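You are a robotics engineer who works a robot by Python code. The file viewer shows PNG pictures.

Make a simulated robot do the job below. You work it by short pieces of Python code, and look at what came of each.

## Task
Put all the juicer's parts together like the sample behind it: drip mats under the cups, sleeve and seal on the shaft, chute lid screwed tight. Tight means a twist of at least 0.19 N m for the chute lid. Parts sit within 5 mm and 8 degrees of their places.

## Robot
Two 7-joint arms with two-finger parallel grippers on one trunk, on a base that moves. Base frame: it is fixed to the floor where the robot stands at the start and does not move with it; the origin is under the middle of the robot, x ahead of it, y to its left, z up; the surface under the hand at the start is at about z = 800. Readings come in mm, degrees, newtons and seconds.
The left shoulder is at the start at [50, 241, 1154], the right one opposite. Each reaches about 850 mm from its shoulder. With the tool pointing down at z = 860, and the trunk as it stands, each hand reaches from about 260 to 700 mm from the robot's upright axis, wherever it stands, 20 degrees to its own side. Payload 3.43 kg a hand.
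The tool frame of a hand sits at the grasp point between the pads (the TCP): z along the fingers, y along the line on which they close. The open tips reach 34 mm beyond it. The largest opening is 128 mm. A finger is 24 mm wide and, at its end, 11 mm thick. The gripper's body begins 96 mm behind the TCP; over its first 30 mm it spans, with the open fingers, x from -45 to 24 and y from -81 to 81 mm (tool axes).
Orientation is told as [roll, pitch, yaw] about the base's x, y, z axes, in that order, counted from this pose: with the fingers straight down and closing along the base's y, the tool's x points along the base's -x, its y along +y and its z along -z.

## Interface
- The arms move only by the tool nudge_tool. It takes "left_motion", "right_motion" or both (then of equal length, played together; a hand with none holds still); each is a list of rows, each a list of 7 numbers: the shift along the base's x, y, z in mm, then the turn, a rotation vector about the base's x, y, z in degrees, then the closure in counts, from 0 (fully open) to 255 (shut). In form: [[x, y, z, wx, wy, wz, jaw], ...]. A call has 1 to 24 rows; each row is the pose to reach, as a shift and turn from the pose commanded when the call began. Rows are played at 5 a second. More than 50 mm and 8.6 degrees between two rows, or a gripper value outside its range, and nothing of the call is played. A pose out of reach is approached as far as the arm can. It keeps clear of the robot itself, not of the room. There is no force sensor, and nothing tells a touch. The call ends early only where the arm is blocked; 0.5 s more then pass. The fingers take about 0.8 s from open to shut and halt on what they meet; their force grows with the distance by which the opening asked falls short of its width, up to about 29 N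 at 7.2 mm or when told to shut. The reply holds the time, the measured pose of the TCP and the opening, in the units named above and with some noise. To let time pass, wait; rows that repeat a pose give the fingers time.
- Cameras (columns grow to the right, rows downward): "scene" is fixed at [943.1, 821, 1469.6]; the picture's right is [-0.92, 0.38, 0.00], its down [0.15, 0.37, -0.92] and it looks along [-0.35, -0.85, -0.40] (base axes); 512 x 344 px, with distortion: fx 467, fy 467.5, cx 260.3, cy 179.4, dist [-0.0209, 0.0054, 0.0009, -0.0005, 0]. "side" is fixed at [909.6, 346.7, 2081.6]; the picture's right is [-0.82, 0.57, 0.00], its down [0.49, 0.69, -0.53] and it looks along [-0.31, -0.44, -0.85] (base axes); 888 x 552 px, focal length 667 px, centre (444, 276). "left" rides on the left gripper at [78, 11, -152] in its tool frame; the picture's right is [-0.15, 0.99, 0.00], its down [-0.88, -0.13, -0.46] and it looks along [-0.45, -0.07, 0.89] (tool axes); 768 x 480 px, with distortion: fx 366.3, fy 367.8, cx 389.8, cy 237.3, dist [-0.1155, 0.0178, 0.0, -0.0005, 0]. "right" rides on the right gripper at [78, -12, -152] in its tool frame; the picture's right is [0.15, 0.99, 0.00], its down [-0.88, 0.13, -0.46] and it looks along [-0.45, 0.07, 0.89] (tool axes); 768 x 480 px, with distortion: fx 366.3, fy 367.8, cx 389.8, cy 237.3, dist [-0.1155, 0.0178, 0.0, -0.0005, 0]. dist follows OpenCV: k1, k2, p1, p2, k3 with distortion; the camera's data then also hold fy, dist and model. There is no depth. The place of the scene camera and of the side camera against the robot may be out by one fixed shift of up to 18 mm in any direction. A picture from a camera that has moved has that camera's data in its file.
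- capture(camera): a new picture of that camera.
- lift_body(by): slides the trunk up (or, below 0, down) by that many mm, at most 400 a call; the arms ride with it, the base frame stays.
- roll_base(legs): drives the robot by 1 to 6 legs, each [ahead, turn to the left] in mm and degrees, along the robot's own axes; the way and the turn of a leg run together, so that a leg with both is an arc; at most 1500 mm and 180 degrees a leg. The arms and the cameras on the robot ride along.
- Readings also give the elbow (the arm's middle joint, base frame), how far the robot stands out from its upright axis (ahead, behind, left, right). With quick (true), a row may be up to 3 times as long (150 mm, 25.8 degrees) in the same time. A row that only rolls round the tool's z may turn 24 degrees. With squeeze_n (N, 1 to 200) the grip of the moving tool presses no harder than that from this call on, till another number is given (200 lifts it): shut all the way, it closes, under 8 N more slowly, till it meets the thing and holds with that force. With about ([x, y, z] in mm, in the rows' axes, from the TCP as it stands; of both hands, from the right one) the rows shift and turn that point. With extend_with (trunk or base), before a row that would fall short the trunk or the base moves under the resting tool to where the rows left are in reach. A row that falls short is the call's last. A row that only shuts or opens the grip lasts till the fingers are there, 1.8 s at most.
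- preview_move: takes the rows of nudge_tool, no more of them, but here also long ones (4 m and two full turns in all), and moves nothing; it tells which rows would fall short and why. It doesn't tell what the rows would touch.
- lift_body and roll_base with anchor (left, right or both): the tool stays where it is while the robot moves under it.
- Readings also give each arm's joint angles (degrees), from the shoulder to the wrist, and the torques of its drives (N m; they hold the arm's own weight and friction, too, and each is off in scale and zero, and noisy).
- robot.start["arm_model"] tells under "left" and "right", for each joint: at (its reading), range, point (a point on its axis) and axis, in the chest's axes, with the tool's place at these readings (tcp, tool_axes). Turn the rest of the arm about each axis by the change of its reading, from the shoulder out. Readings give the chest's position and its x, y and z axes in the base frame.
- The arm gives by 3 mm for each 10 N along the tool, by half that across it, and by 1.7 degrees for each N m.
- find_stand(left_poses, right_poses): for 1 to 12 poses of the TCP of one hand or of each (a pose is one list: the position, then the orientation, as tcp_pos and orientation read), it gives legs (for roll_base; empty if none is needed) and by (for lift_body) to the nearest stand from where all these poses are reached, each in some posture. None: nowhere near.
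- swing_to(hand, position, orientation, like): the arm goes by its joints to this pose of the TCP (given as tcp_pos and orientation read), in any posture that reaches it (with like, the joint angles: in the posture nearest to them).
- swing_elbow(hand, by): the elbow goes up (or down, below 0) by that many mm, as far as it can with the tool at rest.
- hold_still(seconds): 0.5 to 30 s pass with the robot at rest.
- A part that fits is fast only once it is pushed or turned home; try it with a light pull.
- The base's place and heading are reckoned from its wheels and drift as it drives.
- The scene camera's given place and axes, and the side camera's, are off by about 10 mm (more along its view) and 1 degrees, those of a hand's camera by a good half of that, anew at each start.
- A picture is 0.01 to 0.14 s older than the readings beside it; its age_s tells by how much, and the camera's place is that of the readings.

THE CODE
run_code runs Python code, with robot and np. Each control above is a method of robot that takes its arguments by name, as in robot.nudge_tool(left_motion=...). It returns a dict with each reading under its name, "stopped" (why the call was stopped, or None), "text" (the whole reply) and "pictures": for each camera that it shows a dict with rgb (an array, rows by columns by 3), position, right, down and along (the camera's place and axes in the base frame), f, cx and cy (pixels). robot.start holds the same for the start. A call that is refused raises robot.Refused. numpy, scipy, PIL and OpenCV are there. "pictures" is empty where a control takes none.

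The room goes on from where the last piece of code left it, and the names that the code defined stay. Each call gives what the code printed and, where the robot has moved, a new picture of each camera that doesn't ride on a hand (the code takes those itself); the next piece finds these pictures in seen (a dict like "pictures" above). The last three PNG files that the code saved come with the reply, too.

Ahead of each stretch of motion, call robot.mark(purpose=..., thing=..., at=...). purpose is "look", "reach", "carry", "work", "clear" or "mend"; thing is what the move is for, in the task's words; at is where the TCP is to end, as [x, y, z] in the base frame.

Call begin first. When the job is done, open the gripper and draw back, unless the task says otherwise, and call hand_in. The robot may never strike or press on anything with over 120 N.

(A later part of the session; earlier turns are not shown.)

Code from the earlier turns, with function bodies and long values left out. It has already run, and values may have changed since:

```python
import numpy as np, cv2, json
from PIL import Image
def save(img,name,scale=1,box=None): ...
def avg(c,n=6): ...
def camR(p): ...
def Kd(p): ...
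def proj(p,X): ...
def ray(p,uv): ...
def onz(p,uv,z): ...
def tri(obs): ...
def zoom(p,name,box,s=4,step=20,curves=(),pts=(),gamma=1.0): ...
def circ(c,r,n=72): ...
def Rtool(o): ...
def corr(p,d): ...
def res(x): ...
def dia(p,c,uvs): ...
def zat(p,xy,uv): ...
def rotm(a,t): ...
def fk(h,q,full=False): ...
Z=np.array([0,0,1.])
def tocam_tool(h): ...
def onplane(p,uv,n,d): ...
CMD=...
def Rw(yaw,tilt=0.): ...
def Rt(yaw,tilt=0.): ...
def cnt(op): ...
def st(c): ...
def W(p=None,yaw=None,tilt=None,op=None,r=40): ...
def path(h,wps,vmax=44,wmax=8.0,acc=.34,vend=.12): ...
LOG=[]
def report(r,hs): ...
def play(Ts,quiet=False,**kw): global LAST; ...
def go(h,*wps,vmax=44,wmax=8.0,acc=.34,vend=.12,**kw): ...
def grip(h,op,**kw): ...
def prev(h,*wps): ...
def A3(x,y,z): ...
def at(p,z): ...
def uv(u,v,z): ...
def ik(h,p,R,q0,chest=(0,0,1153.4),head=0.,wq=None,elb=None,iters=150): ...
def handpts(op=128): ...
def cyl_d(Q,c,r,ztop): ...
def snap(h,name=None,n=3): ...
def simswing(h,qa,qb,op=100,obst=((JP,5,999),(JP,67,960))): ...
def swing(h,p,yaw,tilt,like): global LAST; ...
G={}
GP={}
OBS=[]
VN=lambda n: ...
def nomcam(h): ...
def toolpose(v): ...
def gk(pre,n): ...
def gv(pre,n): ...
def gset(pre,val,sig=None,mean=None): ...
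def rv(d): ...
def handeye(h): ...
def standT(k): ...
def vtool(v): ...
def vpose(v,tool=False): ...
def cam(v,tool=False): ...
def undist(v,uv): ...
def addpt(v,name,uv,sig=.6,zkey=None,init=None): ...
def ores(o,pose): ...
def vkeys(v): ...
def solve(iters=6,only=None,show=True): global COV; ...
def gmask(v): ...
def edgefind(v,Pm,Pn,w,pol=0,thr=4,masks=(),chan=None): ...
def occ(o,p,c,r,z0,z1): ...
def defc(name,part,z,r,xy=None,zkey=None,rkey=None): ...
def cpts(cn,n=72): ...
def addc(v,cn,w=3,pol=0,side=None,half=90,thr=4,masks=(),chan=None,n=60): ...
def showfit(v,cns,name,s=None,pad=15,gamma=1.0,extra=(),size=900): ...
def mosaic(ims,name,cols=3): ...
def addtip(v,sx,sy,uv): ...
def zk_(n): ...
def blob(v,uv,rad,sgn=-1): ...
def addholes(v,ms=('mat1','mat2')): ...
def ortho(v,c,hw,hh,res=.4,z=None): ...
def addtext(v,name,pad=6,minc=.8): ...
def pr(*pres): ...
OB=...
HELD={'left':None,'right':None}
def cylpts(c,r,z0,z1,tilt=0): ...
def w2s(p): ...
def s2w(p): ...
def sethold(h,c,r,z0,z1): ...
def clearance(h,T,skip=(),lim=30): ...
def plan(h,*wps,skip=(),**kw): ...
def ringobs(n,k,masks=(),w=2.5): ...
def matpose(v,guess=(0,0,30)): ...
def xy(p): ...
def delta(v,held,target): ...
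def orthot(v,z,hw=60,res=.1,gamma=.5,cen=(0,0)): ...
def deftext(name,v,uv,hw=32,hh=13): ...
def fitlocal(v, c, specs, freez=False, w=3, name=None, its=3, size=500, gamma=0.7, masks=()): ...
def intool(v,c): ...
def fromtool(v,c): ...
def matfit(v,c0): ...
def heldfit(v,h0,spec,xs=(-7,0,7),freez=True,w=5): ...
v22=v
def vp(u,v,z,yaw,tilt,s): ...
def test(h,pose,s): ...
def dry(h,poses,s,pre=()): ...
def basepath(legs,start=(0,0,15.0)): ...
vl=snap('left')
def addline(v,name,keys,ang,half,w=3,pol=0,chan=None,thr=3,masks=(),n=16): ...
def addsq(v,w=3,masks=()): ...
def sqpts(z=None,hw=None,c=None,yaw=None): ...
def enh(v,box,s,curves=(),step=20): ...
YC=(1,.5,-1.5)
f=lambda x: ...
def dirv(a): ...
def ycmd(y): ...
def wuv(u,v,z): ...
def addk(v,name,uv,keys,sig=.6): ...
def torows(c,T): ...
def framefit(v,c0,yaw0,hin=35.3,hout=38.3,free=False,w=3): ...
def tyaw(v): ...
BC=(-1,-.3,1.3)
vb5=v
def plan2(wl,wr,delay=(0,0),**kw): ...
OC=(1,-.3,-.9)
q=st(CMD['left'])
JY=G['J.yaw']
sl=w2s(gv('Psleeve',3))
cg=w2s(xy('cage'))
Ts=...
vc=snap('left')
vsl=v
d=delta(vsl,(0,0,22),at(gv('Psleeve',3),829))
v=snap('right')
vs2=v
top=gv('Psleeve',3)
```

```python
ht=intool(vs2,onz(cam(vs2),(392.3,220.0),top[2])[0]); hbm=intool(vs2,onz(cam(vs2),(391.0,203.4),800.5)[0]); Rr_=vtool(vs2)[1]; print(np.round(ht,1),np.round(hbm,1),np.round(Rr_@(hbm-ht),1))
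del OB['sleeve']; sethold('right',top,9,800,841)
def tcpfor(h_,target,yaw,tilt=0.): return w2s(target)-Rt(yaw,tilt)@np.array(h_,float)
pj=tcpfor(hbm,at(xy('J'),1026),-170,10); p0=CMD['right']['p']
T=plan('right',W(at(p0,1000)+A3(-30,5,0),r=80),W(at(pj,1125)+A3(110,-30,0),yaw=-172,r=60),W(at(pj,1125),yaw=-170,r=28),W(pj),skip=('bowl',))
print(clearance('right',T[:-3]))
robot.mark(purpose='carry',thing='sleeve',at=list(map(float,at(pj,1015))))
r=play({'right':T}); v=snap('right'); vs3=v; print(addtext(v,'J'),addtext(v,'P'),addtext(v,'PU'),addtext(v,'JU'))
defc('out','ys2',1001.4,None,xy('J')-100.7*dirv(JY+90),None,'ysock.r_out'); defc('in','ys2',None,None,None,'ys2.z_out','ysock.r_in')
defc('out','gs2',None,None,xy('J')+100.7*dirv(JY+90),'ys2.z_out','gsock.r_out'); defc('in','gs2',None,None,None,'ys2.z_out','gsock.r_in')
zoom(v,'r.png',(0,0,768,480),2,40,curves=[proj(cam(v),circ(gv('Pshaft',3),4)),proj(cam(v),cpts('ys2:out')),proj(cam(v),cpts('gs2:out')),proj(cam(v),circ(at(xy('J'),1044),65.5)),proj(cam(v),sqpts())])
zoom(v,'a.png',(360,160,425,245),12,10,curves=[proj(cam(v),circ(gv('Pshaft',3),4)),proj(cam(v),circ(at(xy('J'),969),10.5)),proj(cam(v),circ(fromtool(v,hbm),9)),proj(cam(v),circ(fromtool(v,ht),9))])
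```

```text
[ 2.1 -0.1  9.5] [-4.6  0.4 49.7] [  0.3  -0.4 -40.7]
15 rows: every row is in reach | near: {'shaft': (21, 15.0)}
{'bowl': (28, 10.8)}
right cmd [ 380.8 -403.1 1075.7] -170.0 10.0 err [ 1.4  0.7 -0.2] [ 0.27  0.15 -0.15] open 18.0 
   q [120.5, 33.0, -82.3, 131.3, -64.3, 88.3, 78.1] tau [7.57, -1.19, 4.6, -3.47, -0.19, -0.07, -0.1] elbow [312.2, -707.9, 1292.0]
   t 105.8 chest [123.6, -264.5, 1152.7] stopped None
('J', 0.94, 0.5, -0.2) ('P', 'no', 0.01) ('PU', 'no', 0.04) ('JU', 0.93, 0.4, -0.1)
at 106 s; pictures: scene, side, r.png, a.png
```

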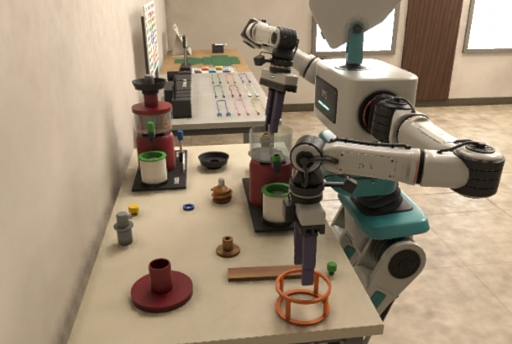

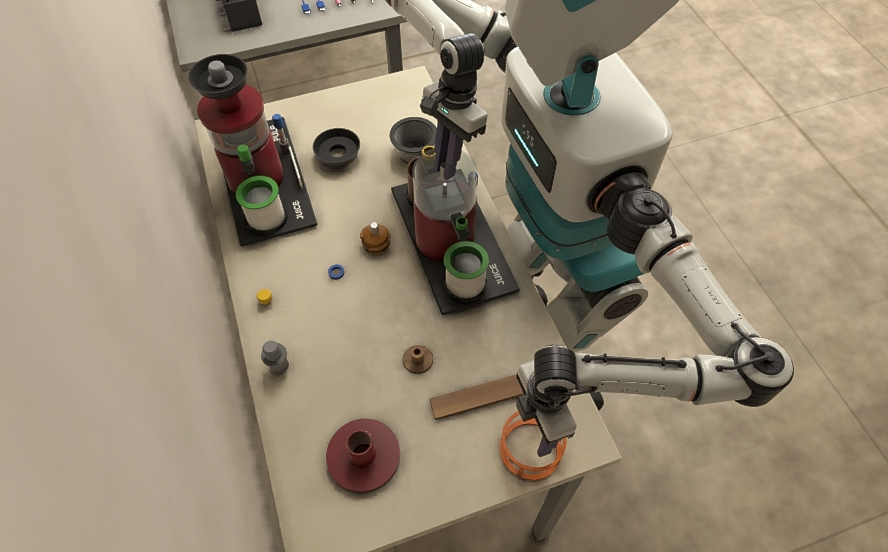

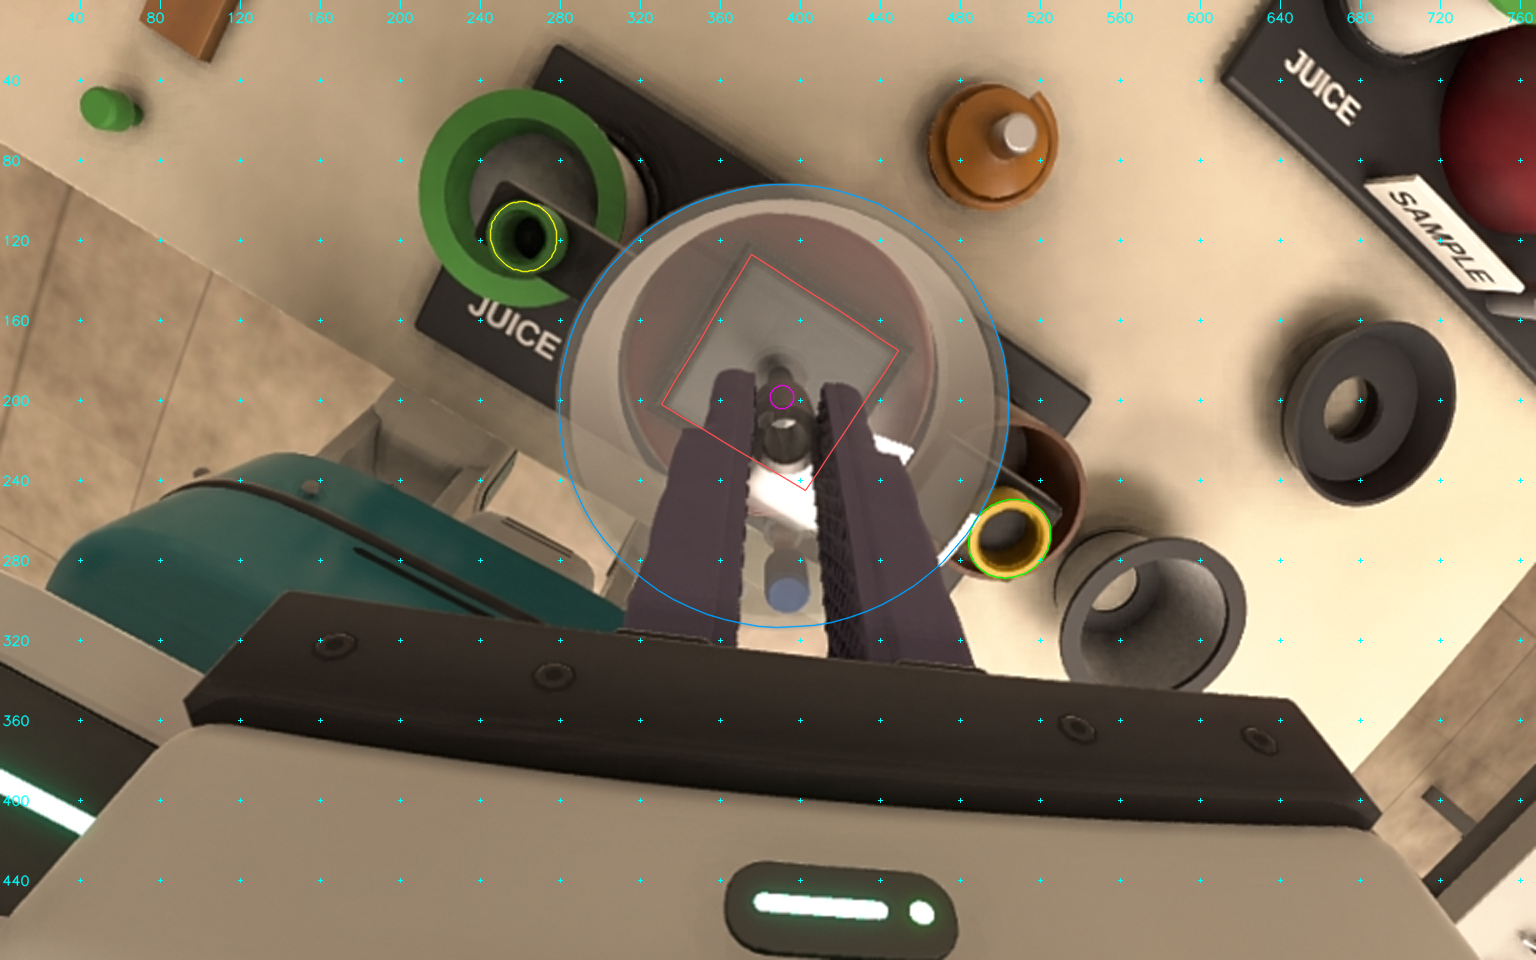

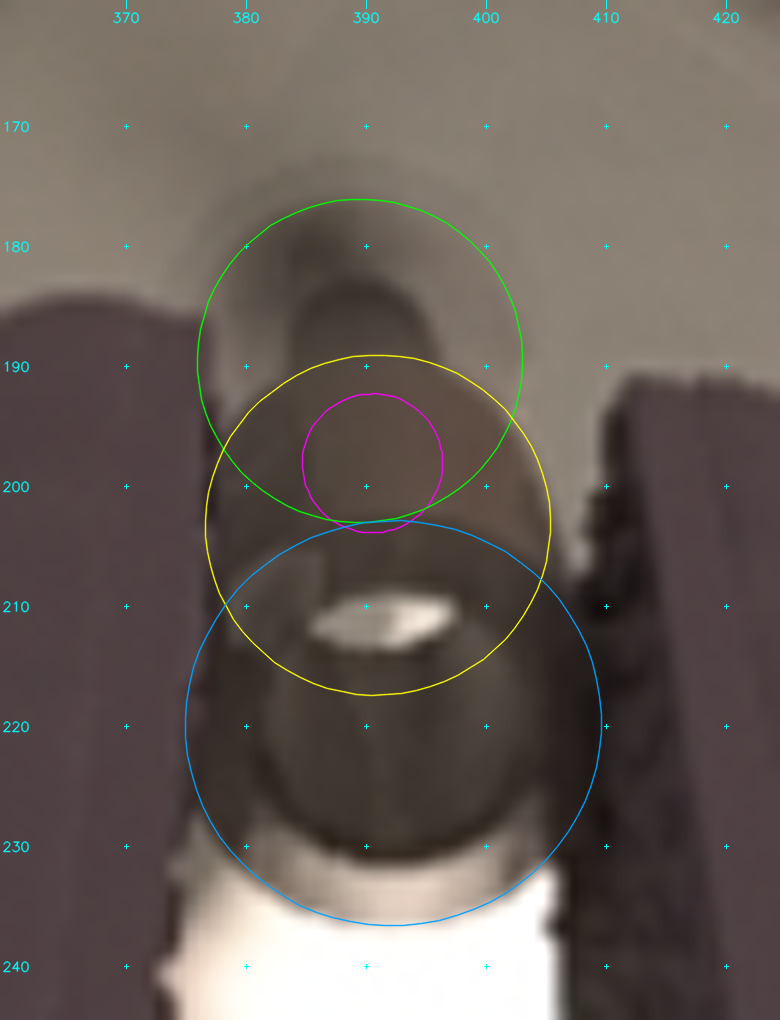

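```python
def socks(v,w=3):
    return [addc(v,'ys2:out',w,-1,'far',100,chan=YC,n=30),addc(v,'ys2:in',w,1,None,n=30),addc(v,'gs2:in',w,1,None,n=30,thr=2)]
GP['ys2.z_out']=(1001.4,.7)
print(addtext(vs3,'SJ')); addpt(vs3,'Pauger',(509.5,67),.8)
for it in range(2): print(socks(vs3)); solve(show=False)
pr('ys2','gs2','J','Pshaft'); print('base',proj(cam(vs3),at(xy('J'),964)))
JX=(xy('J')+at(gv('Pshaft',3),0))/2
d=delta(vs3,hbm,at(JX,964.3)); print(np.round(d,2)); p=CMD['right']['p']+d
r=go('right',W(at(p,p[2]+50),r=3),W(at(p,p[2]+5)),vmax=12)
v=snap('right'); vs4=v; print(socks(v),addtext(v,'JU'),addtext(v,'SJ')); solve(show=False)
print('bottom at',np.round(fromtool(v,hbm),1))
zoom(v,'a.png',(350,160,435,255),11,10,curves=[proj(cam(v),circ(gv('Pshaft',3),4)),proj(cam(v),circ(at(xy('J'),969),10.5)),proj(cam(v),circ(fromtool(v,hbm),9)),proj(cam(v),circ(fromtool(v,ht),9))],gamma=.7)
```

```text
('SJ', 0.98, 1.1, -0.4)
[17, 30, 30]
[17, 30, 30]
ys2 x=364.6(0.5) y=-502.8(0.6) z_out=1001.7(0.7)
gs2 x=417.2(0.4) y=-307.4(0.5)
J x=391.1(0.3) y=-405.9(0.3) yaw=-15.3(0.2) hw=34.2(0.1)
Pshaft 0=391.1(0.3) 1=-405.9(0.3) 2=1003.3(0.8)
base [[389.81902855 188.94659842]]
[ -0.81  -0.85 -60.83]
right cmd [ 380.  -403.9 1019.9] -170.0 10.0 err [ 2.8 -0.2 -0.4] [0.37 0.17 0.07] open 18.0 
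   q [115.9, 33.0, -88.5, 136.7, -73.4, 83.1, 81.5] tau [8.18, -1.75, 4.98, -3.22, -0.09, 0.14, -0.19] elbow [327.5, -713.9, 1266.1]
   t 107.8 chest [124.3, -263.6, 1148.7] stopped None
[17, 24, 30] ('JU', 0.88, -0.5, 0.3) ('SJ', 0.97, -0.6, -0.6)
bottom at [ 392.  -406.6  969.3]
at 108 s; pictures: scene, side, a.png
```

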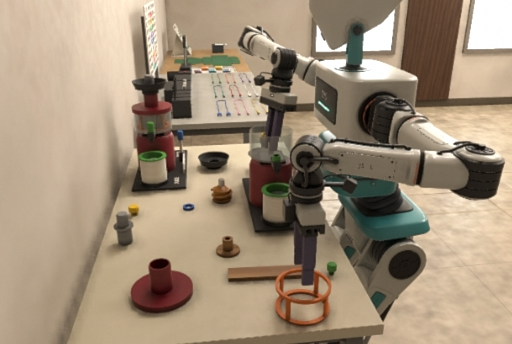

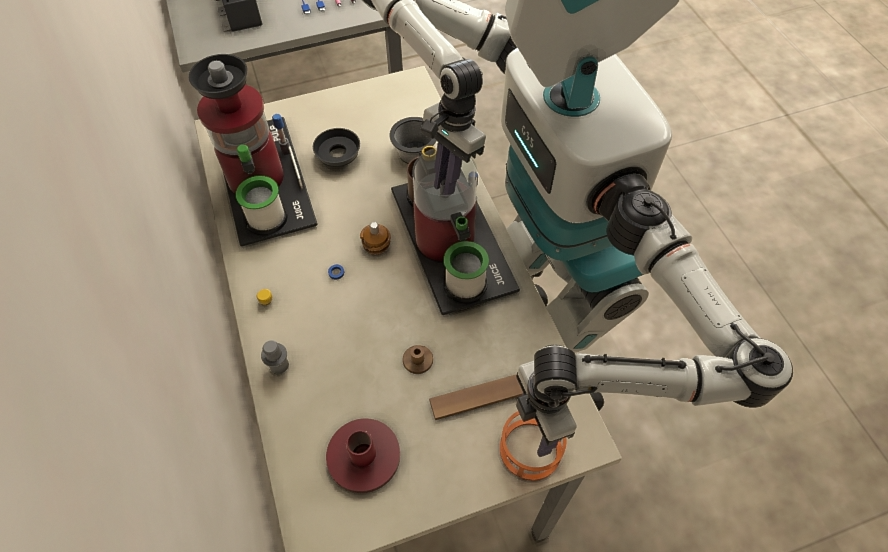

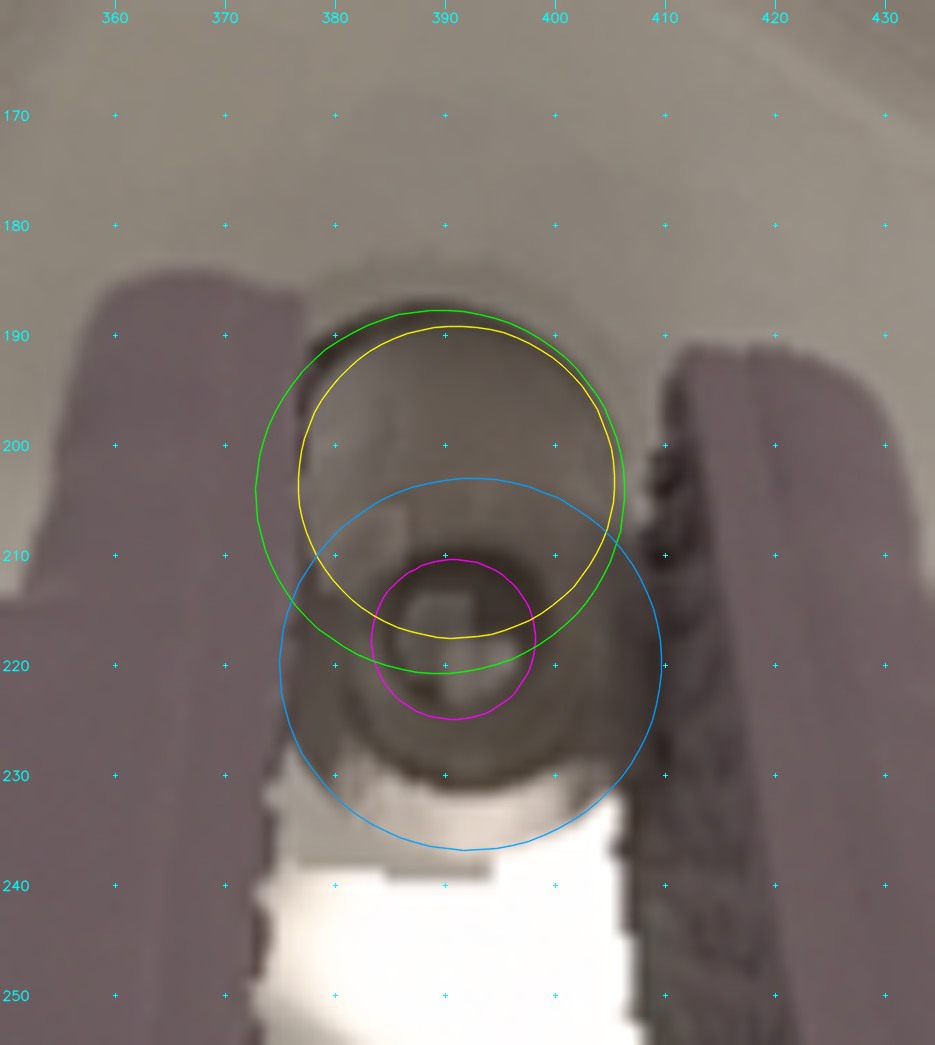

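```python
import inspect
print({h:{k:np.round(v,1) for k,v in CMD[h].items()} for h in CMD})
d=delta(vs4,hbm,at(JX,964.0)); print(d)
p=CMD['right']['p'].copy()
robot.mark(purpose='carry',thing='sleeve onto the shaft',at=list(np.round(p+d+[0,0,-0.5],1)))
T=np.array([np.r_[p+[d[0],d[1],-1.5],-170,10,11],np.r_[p+[d[0],d[1],-4.0],-170,10,11],np.r_[p+[d[0],d[1],d[2]-0.5],-170,10,11]])
play({'right':T})
vs5=snap('right')
print(vtool(vs5)[0], fromtool(vs5,hbm), fromtool(vs5,ht))
zoom(vs5,'a.png',(200,60,600,420),2.4,0,curves=[proj(cam(vs5),circ(fromtool(vs5,hbm),9)),proj(cam(vs5),circ(at(JX,969),10.5))],gamma=.7);
```

```text
{'right': {'p': array([ 380. , -403.9, 1019.9]), 'yaw': np.float64(-170.0), 'tilt': np.float64(10.0), 'op': np.float64(11.0)}, 'left': {'p': array([523.6, 101.9, 925. ]), 'yaw': np.float64(-14.0), 'tilt': np.float64(0.0), 'op': np.float64(66.0)}}
[-0.91039871  0.70645371 -5.2648373 ]
right cmd [ 379.1 -403.2 1014.1] -170.0 10.0 err [ 1.  -0.3  1.1] [0.29 0.05 0.15] open 18.0 
   q [115.6, 32.8, -88.9, 137.2, -74.3, 82.7, 82.1] tau [7.01, -1.32, 3.94, -2.3, -0.03, -0.02, -0.16] elbow [328.0, -709.2, 1264.4]
   t 108.7 chest [124.2, -263.6, 1148.8] stopped None
[ 386.11010559 -406.32133664 1014.632442  ] [ 390.17441161 -405.90799369  964.92678434] [ 389.71522061 -405.62718329 1005.67533511]
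at 109 s; pictures: scene, side, a.png
```

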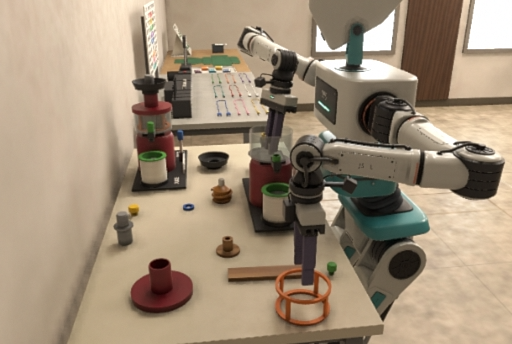

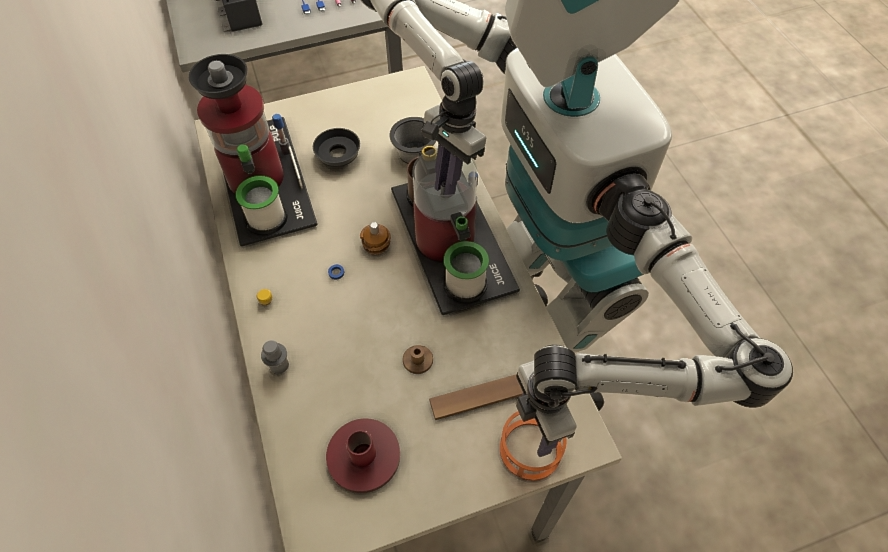

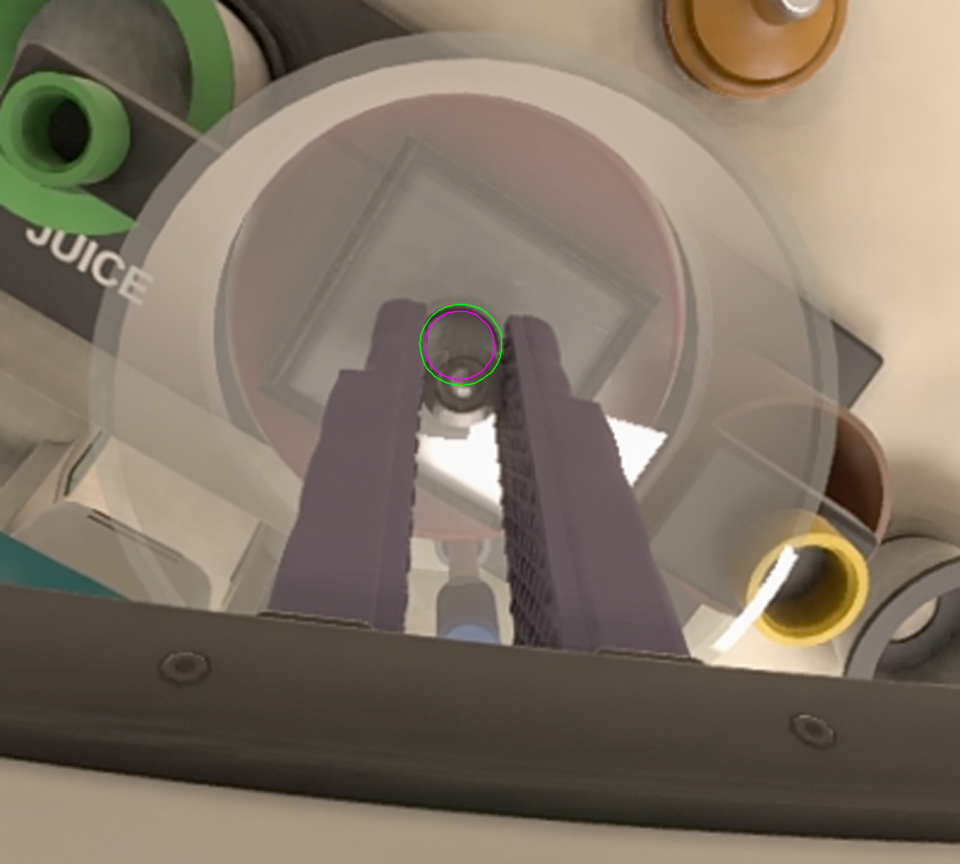

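```python
for r,c in LOG[-6:]:
    print(np.round(np.array(r['right_tcp_pos'])-c['right'][:3],1), np.round(c['right'][:3],1), r['right_joint torques'])
zoom(vs5,'a.png',(340,160,440,260),8,0,gamma=.7);
zoom(vs4,'b.png',(340,160,440,260),8,0,gamma=.7);
```

```text
[ 0.3  0.7 -0.2] [ 727.7 -494.5  900. ] [16.04, -0.44, 4.98, -0.54, -0.19, -0.22, -0.07]
[ 0.3 -0.3 -0.9] [ 723.3 -495.4  851. ] [15.62, -0.83, 4.6, -0.05, -0.06, -0.13, -0.11]
[ 0.3 -0.4 -0.9] [ 723.3 -495.4  851. ] [15.51, -0.93, 4.64, -0.47, 0.0, -0.11, -0.15]
[ 1.4  0.7 -0.2] [ 380.8 -403.1 1075.7] [7.57, -1.19, 4.6, -3.47, -0.19, -0.07, -0.1]
[ 2.8 -0.2 -0.4] [ 380.  -403.9 1019.9] [8.18, -1.75, 4.98, -3.22, -0.09, 0.14, -0.19]
[ 1.  -0.3  1.1] [ 379.1 -403.2 1014.1] [7.01, -1.32, 3.94, -2.3, -0.03, -0.02, -0.16]
at 109 s; pictures: a.png, b.png
```

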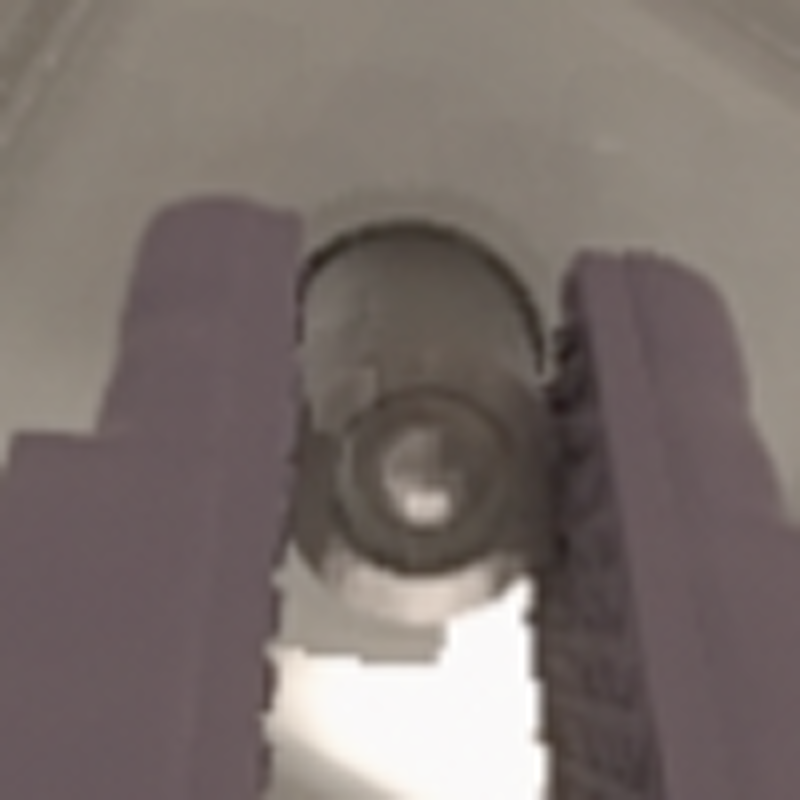

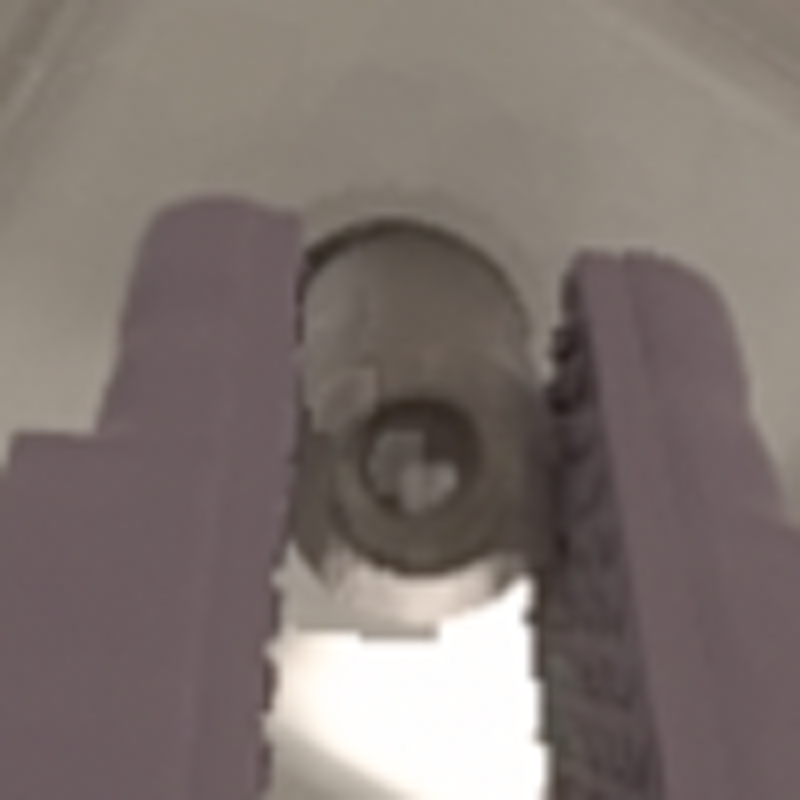

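```python
p=CMD['right']['p'].copy()
robot.mark(purpose='work',thing='press the sleeve home on the shaft',at=list(np.round(p+[0,0,-2],1)))
play({'right':np.array([np.r_[p+[0,0,-2.0],-170,10,11]])})
robot.mark(purpose='clear',thing='sleeve',at=list(np.round(p+[0,0,-2],1)))
grip('right',34)
HELD['right']=None
OB['shaft']=(OB['shaft'][0],9,1005)
vs6=snap('right')
zoom(vs6,'a.png',(330,150,450,270),7,0,curves=[proj(cam(vs6),circ(at(JX,1004.5),9)),proj(cam(vs6),circ(at(JX,969),10.5))],gamma=.7);
S=np.array([644.7,-473.0,807.5]); s=w2s(S)
p=CMD['right']['p'].copy()
T=plan('right',W(p+[0,0,95],r=35),W([s[0]-110,s[1]+15,1085],-176,4,50,r=90),W([s[0],s[1],890],-178,0,54),skip=('shaft','bowl','square','motor'))
print(np.round(T,0))
```

```text
right cmd [ 379.1 -403.2 1012.1] -170.0 10.0 err [ 0.9 -0.3  3.1] [ 0.21 -0.06  0.03] open 18.0 
   q [115.6, 32.7, -88.9, 137.3, -74.4, 82.7, 82.4] tau [5.19, -2.54, 2.4, -1.18, 0.51, -0.32, -0.15] elbow [327.7, -709.1, 1267.1]
   t 109.0 chest [124.2, -263.6, 1148.9] stopped None
right cmd [ 379.1 -403.2 1012.1] -170.0 10.0 err [-0.3  1.6 -0.8] [ 0.21 -0.06  0.03] open 33.8 
   q [115.3, 32.5, -89.2, 137.7, -74.9, 82.5, 82.8] tau [7.17, -0.59, 4.84, -2.54, -0.21, 0.02, -0.16] elbow [329.9, -711.9, 1265.6]
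   t 109.8 chest [124.2, -263.6, 1148.7] stopped None
13 rows: every row is in reach | near: {}
[[ 379. -403. 1027. -170.   10.   34.]
 [ 379. -403. 1056. -170.   10.   34.]
 [ 388. -406. 1097. -170.   10.   35.]
 [ 428. -419. 1100. -172.    8.   39.]
 [ 469. -432. 1093. -174.    6.   43.]
 [ 507. -443. 1078. -175.    5.   47.]
 [ 541. -451. 1051. -176.    4.   50.]
 [ 567. -456. 1017. -177.    3.   51.]
 [ 589. -459.  980. -177.    2.   52.]
 [ 610. -462.  942. -177.    1.   53.]
 [ 627. -464.  912. -178.    0.   54.]
 [ 637. -466.  895. -178.    0.   54.]
 [ 639. -466.  890. -178.    0.   54.]]
at 110 s; pictures: scene, side, a.png
```

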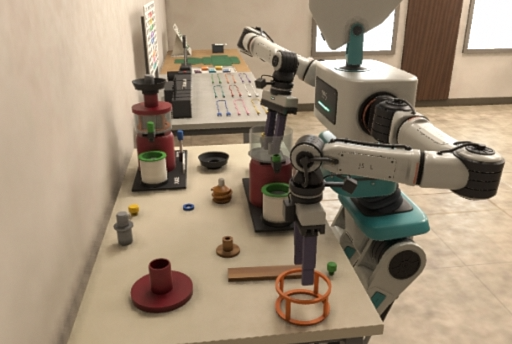

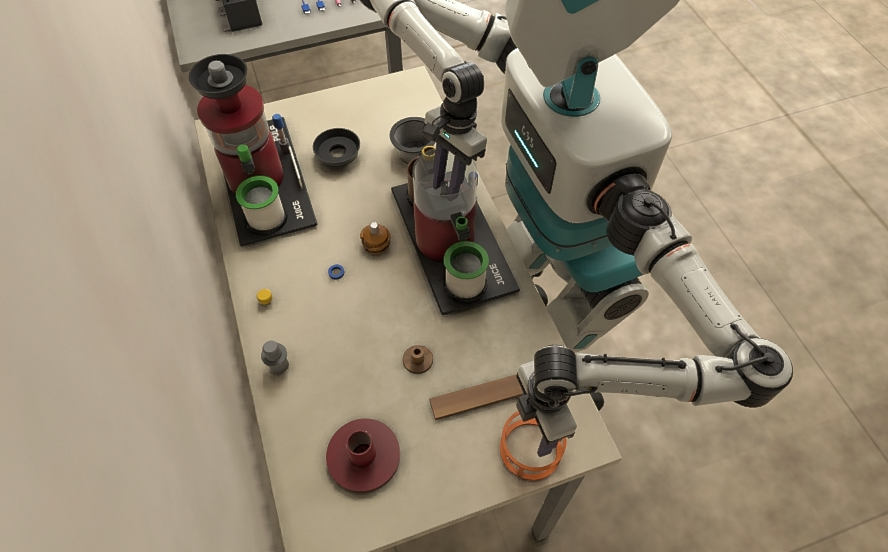

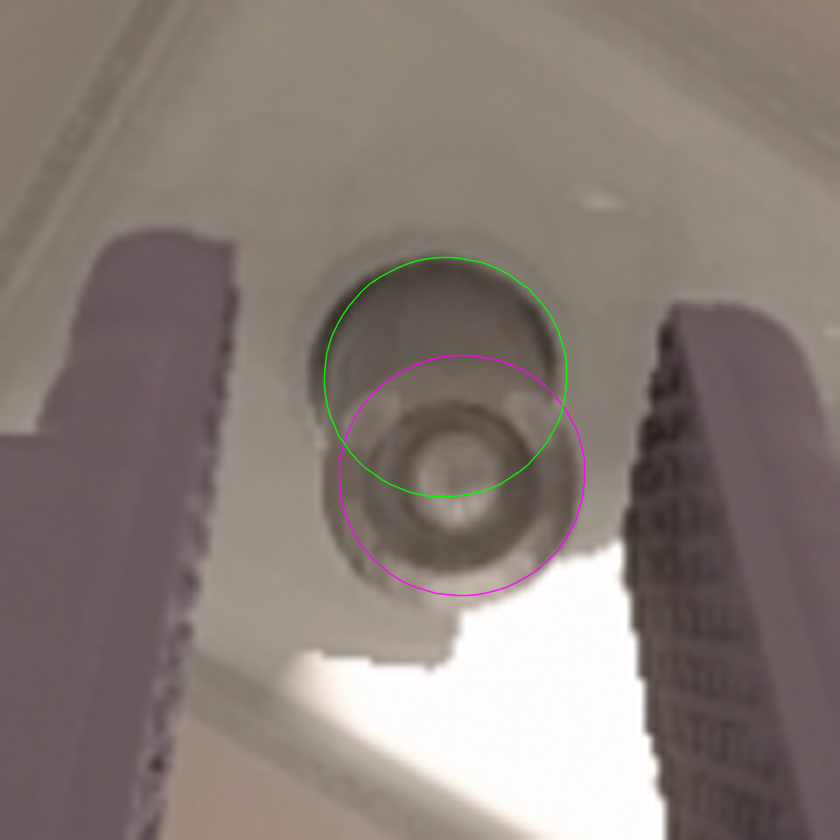

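```python
robot.mark(purpose='reach',thing='seal',at=[round(s[0],1),round(s[1],1),836.5])
play({'right':T})
ve=snap('right')
print(BC)
c=fitlocal(ve,S,[(0,18,0,None,80,BC),(0,10.6,0,None,80,BC)],name='a.png'); print(c,fitlocal.q)
Image.fromarray(ve['rgb']).save('b.png')
```

```text
right cmd [ 639.4 -466.2  890. ] -178.0 0.0 err [ 0.9  0.8 -1.1] [ 0.2  -0.09 -0.1 ] open 54.0 
   q [92.9, 16.7, -100.1, 70.2, -84.0, 82.1, 38.5] tau [14.41, -0.21, 6.01, -0.36, -0.03, -0.04, -0.09] elbow [396.4, -643.5, 1160.2]
   t 113.4 chest [123.9, -264.4, 1151.4] stopped None
(-1, -0.3, 1.3)
[ 643.30116478 -472.34696942  807.5       ] (106, 0.21)
at 113 s; pictures: scene, side, a.png, b.png
```

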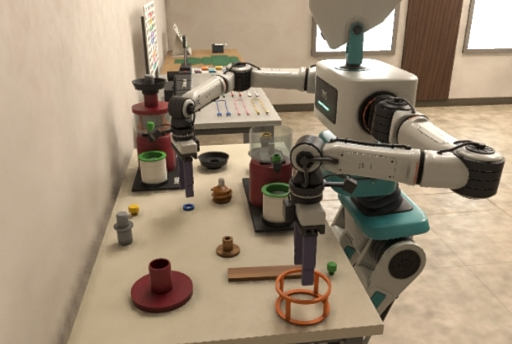

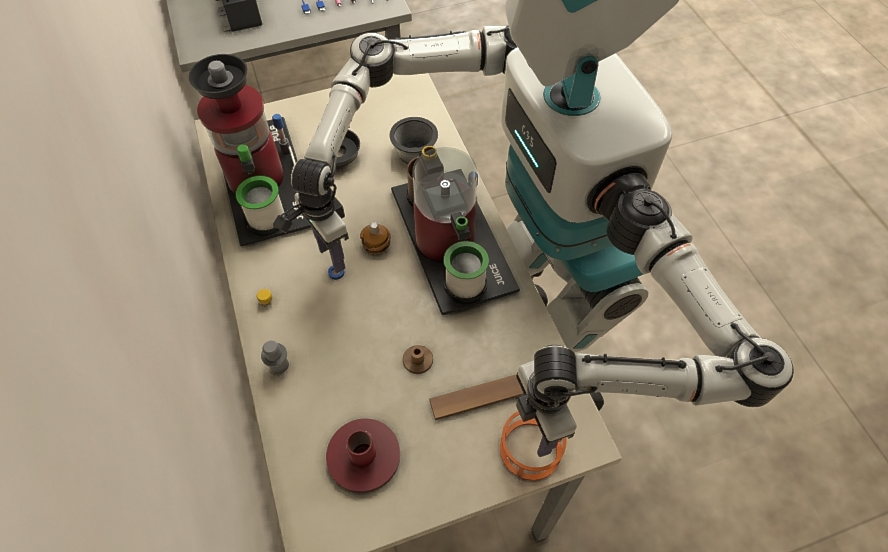

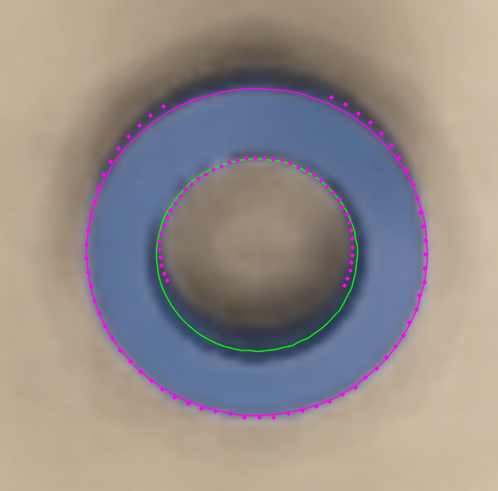

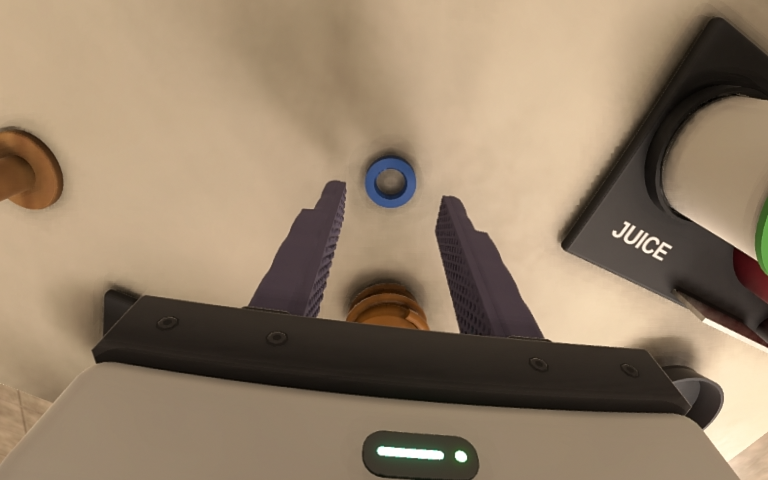

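```python
S=c.copy()
d=delta(ve,[0,0,29.0],S); print(d)
p=CMD['right']['p']+d+[0.4,0.4,0.2]; print(p)
go('right',W(p,-178,0,46))
ve2=snap('right'); c2=fitlocal(ve2,S,[(0,18,0,'far',100,BC),(0,10.6,0,'near',80,BC)],name='a.png'); print(c2,intool(ve2,c2),fitlocal.q)
```

```text
[ -2.10966824   0.3556644  -52.69455256]
[ 637.69348386 -465.41373438  837.50544744]
right cmd [ 637.7 -465.4  837.5] -178.0 0.0 err [ 0.3 -0.1 -0.6] [ 0.2  -0.09 -0.2 ] open 50.0 
   q [88.0, 15.8, -102.1, 68.7, -87.0, 77.4, 38.5] tau [14.33, -0.96, 5.73, -0.61, 0.07, 0.04, -0.11] elbow [400.5, -641.0, 1135.1]
   t 115.1 chest [123.9, -264.4, 1151.4] stopped None
[ 642.99337868 -473.39174999  807.5       ] [-0.78931262  1.07132741 29.17690401] (72, 0.24)
at 115 s; pictures: scene, side, a.png
```

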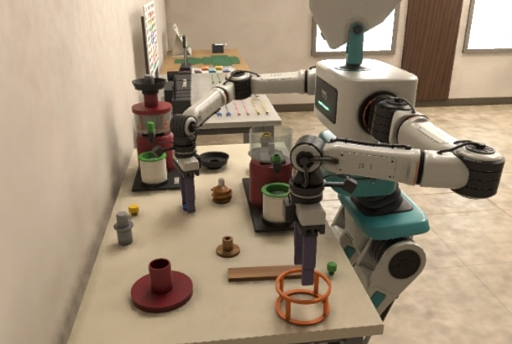

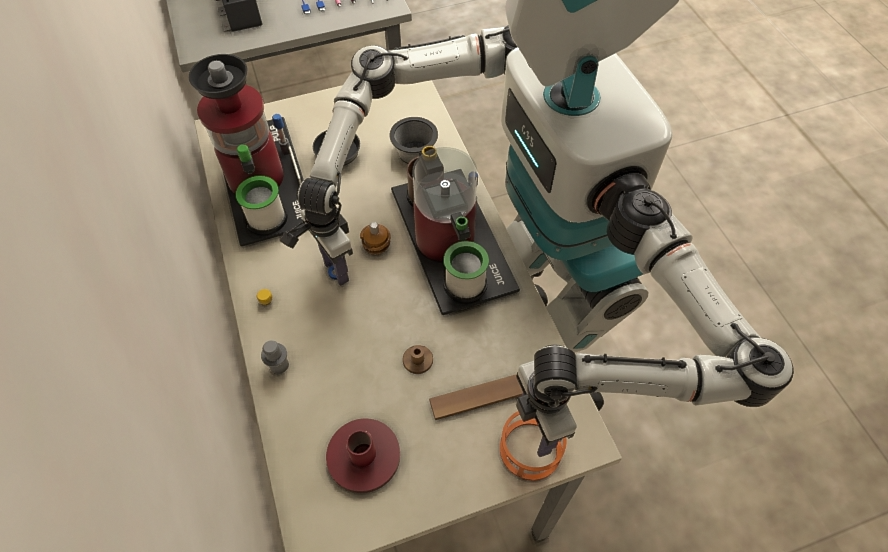

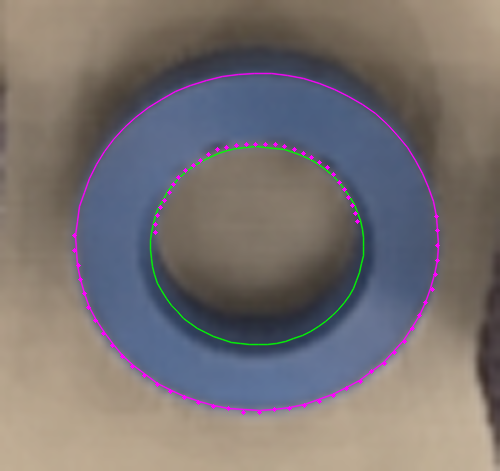

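```python
grip('right',29)
ve3=snap('right'); c3=fitlocal(ve3,c2,[(0,18,0,'far',70,BC),(0,10.6,0,'near',80,BC)],name='a.png'); hseal=intool(ve3,c3); print(c3,hseal,fitlocal.q)
OB.pop('seal',None)
sethold('right',c3,18,801,808)
tp=tcpfor(hseal+[0,0,7],at(JX,1020),-170,0)
print(tp)
p=CMD['right']['p'].copy()
T=plan('right',W(p+[0,0,60],r=50),W([560,-455,1040],-176,0,r=90),W([tp[0]+45,tp[1]-10,1110],-171,0,r=40),W([tp[0],tp[1],1100],-170,0,r=20),W(tp,-170,0),skip=('shaft',))
print(np.round(T))
```

```text
right cmd [ 637.7 -465.4  837.5] -178.0 0.0 err [ 0.3 -0.1 -0.6] [ 0.2  -0.09 -0.2 ] open 35.2 
   q [88.0, 15.8, -102.1, 68.7, -87.0, 77.4, 38.5] tau [14.65, -1.18, 5.81, -0.49, 0.02, 0.07, -0.1] elbow [400.5, -641.0, 1135.1]
   t 115.8 chest [123.9, -264.4, 1151.4] stopped None
[ 642.95177267 -472.48270588  807.5       ] [-0.81397128  0.16728089 29.15424137] (55, 0.25)
[ 385.64816114 -402.46407297 1056.15424137]
13 rows: every row is in reach | near: {'bowl': (0, 11.2)}
[[ 638. -465.  852. -178.    0.   29.]
 [ 636. -465.  882. -178.    0.   29.]
 [ 623. -463.  923. -178.    0.   29.]
 [ 603. -461.  961. -177.    0.   29.]
 [ 580. -457.  998. -176.    0.   29.]
 [ 553. -451. 1031. -176.    0.   29.]
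 [ 521. -442. 1059. -174.    0.   29.]
 [ 485. -430. 1081. -173.    0.   29.]
 [ 448. -418. 1100. -172.    0.   29.]
 [ 407. -407. 1105. -170.    0.   29.]
 [ 386. -402. 1081. -170.    0.   29.]
 [ 386. -402. 1061. -170.    0.   29.]
 [ 386. -402. 1056. -170.    0.   29.]]
at 116 s; pictures: scene, side, a.png
```

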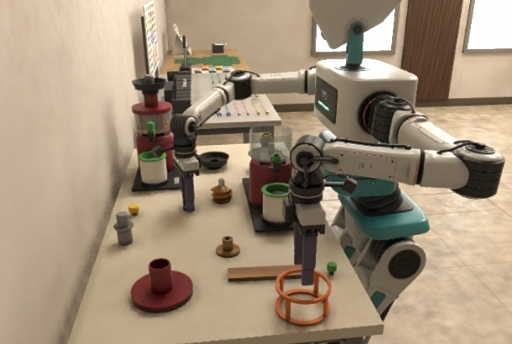

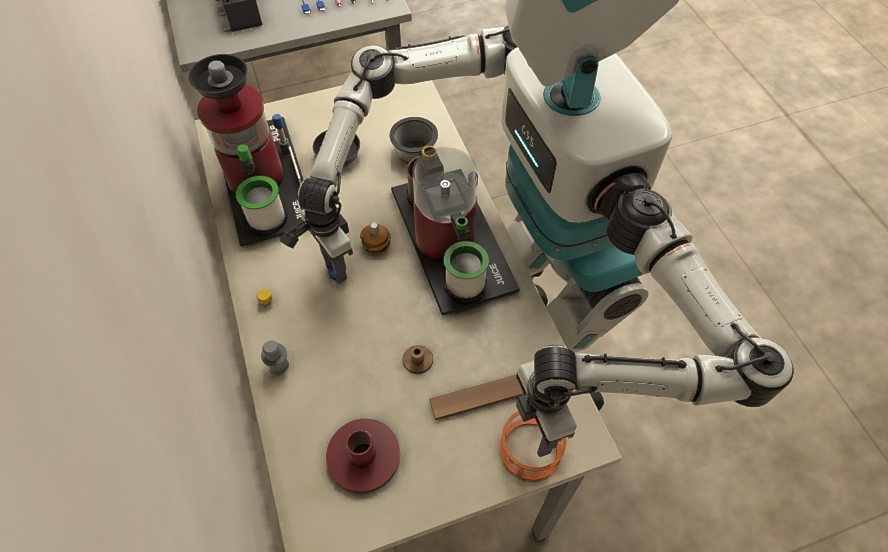

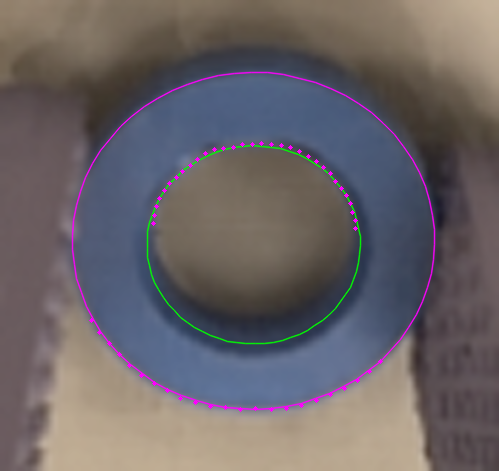

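```python
T=plan('right',W(p+[0,0,60],r=50),W([565,-455,1055],-176,0,r=90),W([tp[0]+55,tp[1]-12,1122],-171,0,r=40),W([tp[0],tp[1],1110],-170,0,r=20),W(tp,-170,0),skip=('shaft',))
robot.mark(purpose='carry',thing='seal onto the shaft',at=[round(tp[0],1),round(tp[1],1),1005])
play({'right':T})
ve4=snap('right')
c4=fitlocal(ve4,fromtool(ve4,hseal),[(0,18,0,'far',70,BC),(0,10.6,0,'near',80,BC)]); print(c4,intool(ve4,c4),fitlocal.q)
zoom(ve4,'a.png',(330,170,450,290),7,0,curves=[proj(cam(ve4),circ(at(JX,1004.5),9)),proj(cam(ve4),circ(at(JX,969),10.5)),proj(cam(ve4),circ(c4,18))],gamma=.7);
Image.fromarray(ve4['rgb']).save('b.png')
```

```text
14 rows: every row is in reach | near: {'bowl': (0, 12.0)}
right cmd [ 385.6 -402.5 1056.2] -170.0 0.0 err [ 0.9  0.7 -0.4] [ 0.31 -0.05 -0.1 ] open 35.2 
   q [117.1, 29.9, -86.2, 124.7, -60.8, 90.4, 73.3] tau [7.91, -0.54, 4.85, -2.53, -0.06, -0.04, -0.1] elbow [332.9, -699.0, 1281.0]
   t 119.0 chest [123.9, -264.4, 1151.4] stopped None
[ 391.18388586 -405.71749904 1026.72870013] [-0.97083163  0.3569578  29.15347146] (54, 0.44)
at 119 s; pictures: scene, side, a.png, b.png
```

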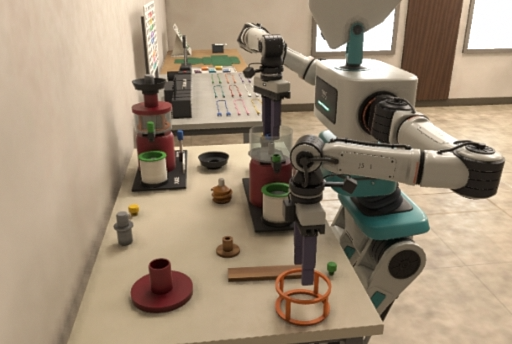

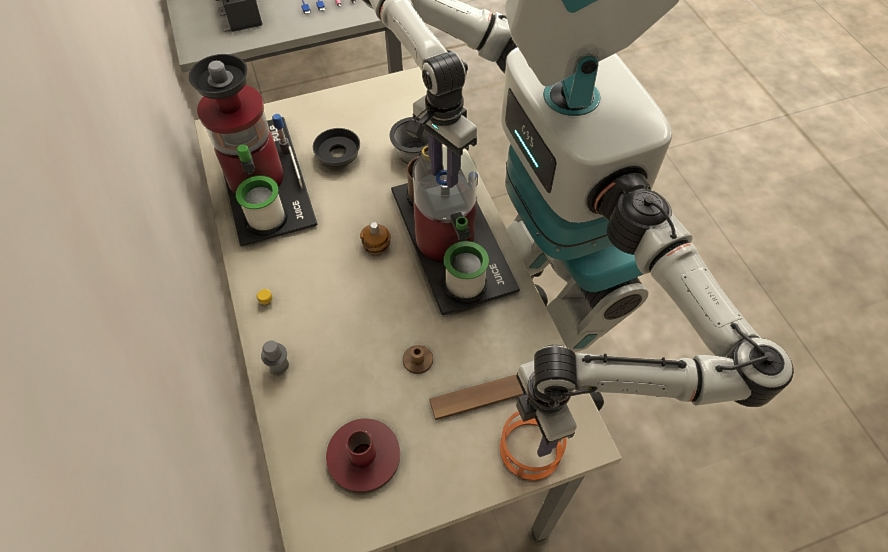

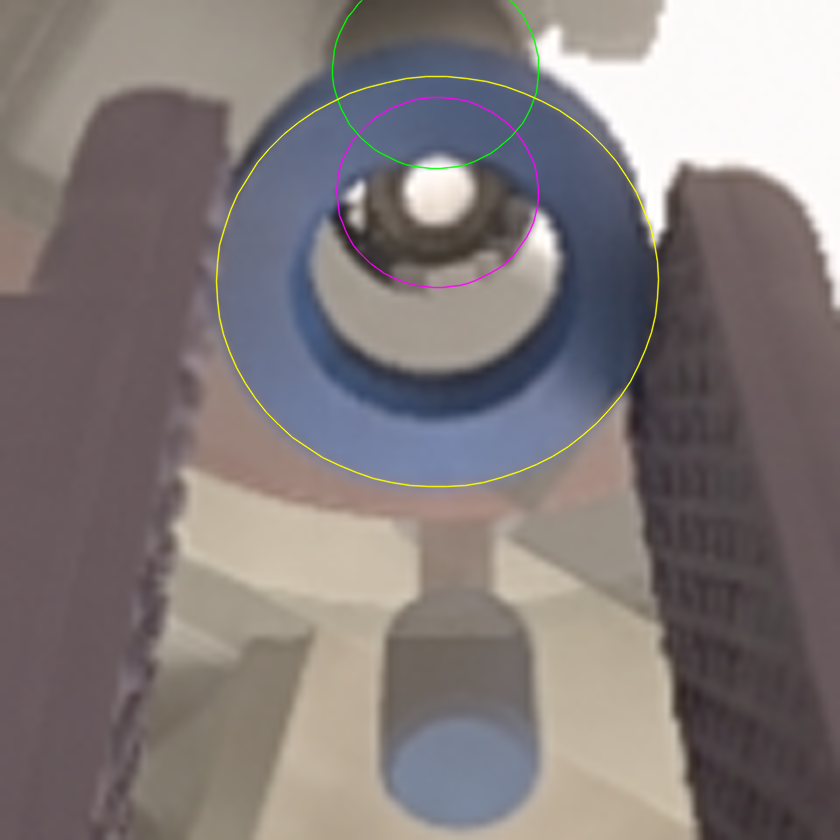

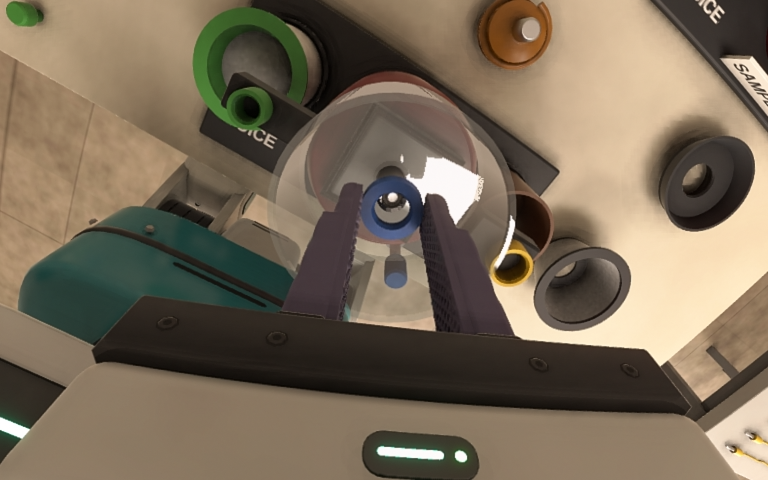

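```python
hseal=intool(ve4,c4)
p=CMD['right']['p'].copy(); d=delta(ve4,hseal,at(JX,976.0)); print(d)
q=p+[d[0]-0.6,d[1],0]
T=np.array([np.r_[q+[0,0,-z],-170,0,29] for z in (6,13,20,29,39,46,50)])
play({'right':T})
ve5=snap('right')
c5=fitlocal(ve5,fromtool(ve5,hseal),[(0,18,0,'far',70,BC)]); print(c5,intool(ve5,c5),fitlocal.q)
zoom(ve5,'a.png',(330,150,450,270),7,0,curves=[proj(cam(ve5),circ(at(JX,1004.5),9)),proj(cam(ve5),circ(c5,18))],gamma=.7);
```

```text
[ -0.05345336  -0.16403498 -50.72870013]
right cmd [ 385.  -402.6 1006.2] -170.0 0.0 err [1.6 0.  0.1] [ 0.21 -0.06 -0.1 ] open 35.2 
   q [112.2, 29.7, -90.9, 128.6, -68.7, 85.8, 75.6] tau [6.75, -1.45, 3.43, -1.9, -0.13, -0.14, -0.24] elbow [342.8, -698.6, 1256.6]
   t 120.7 chest [123.7, -264.3, 1151.5] stopped None
[ 390.609204   -406.27660406  977.36509232] [-1.47631014  0.47824324 29.15276745] (12, 0.27)
at 121 s; pictures: scene, side, a.png
```

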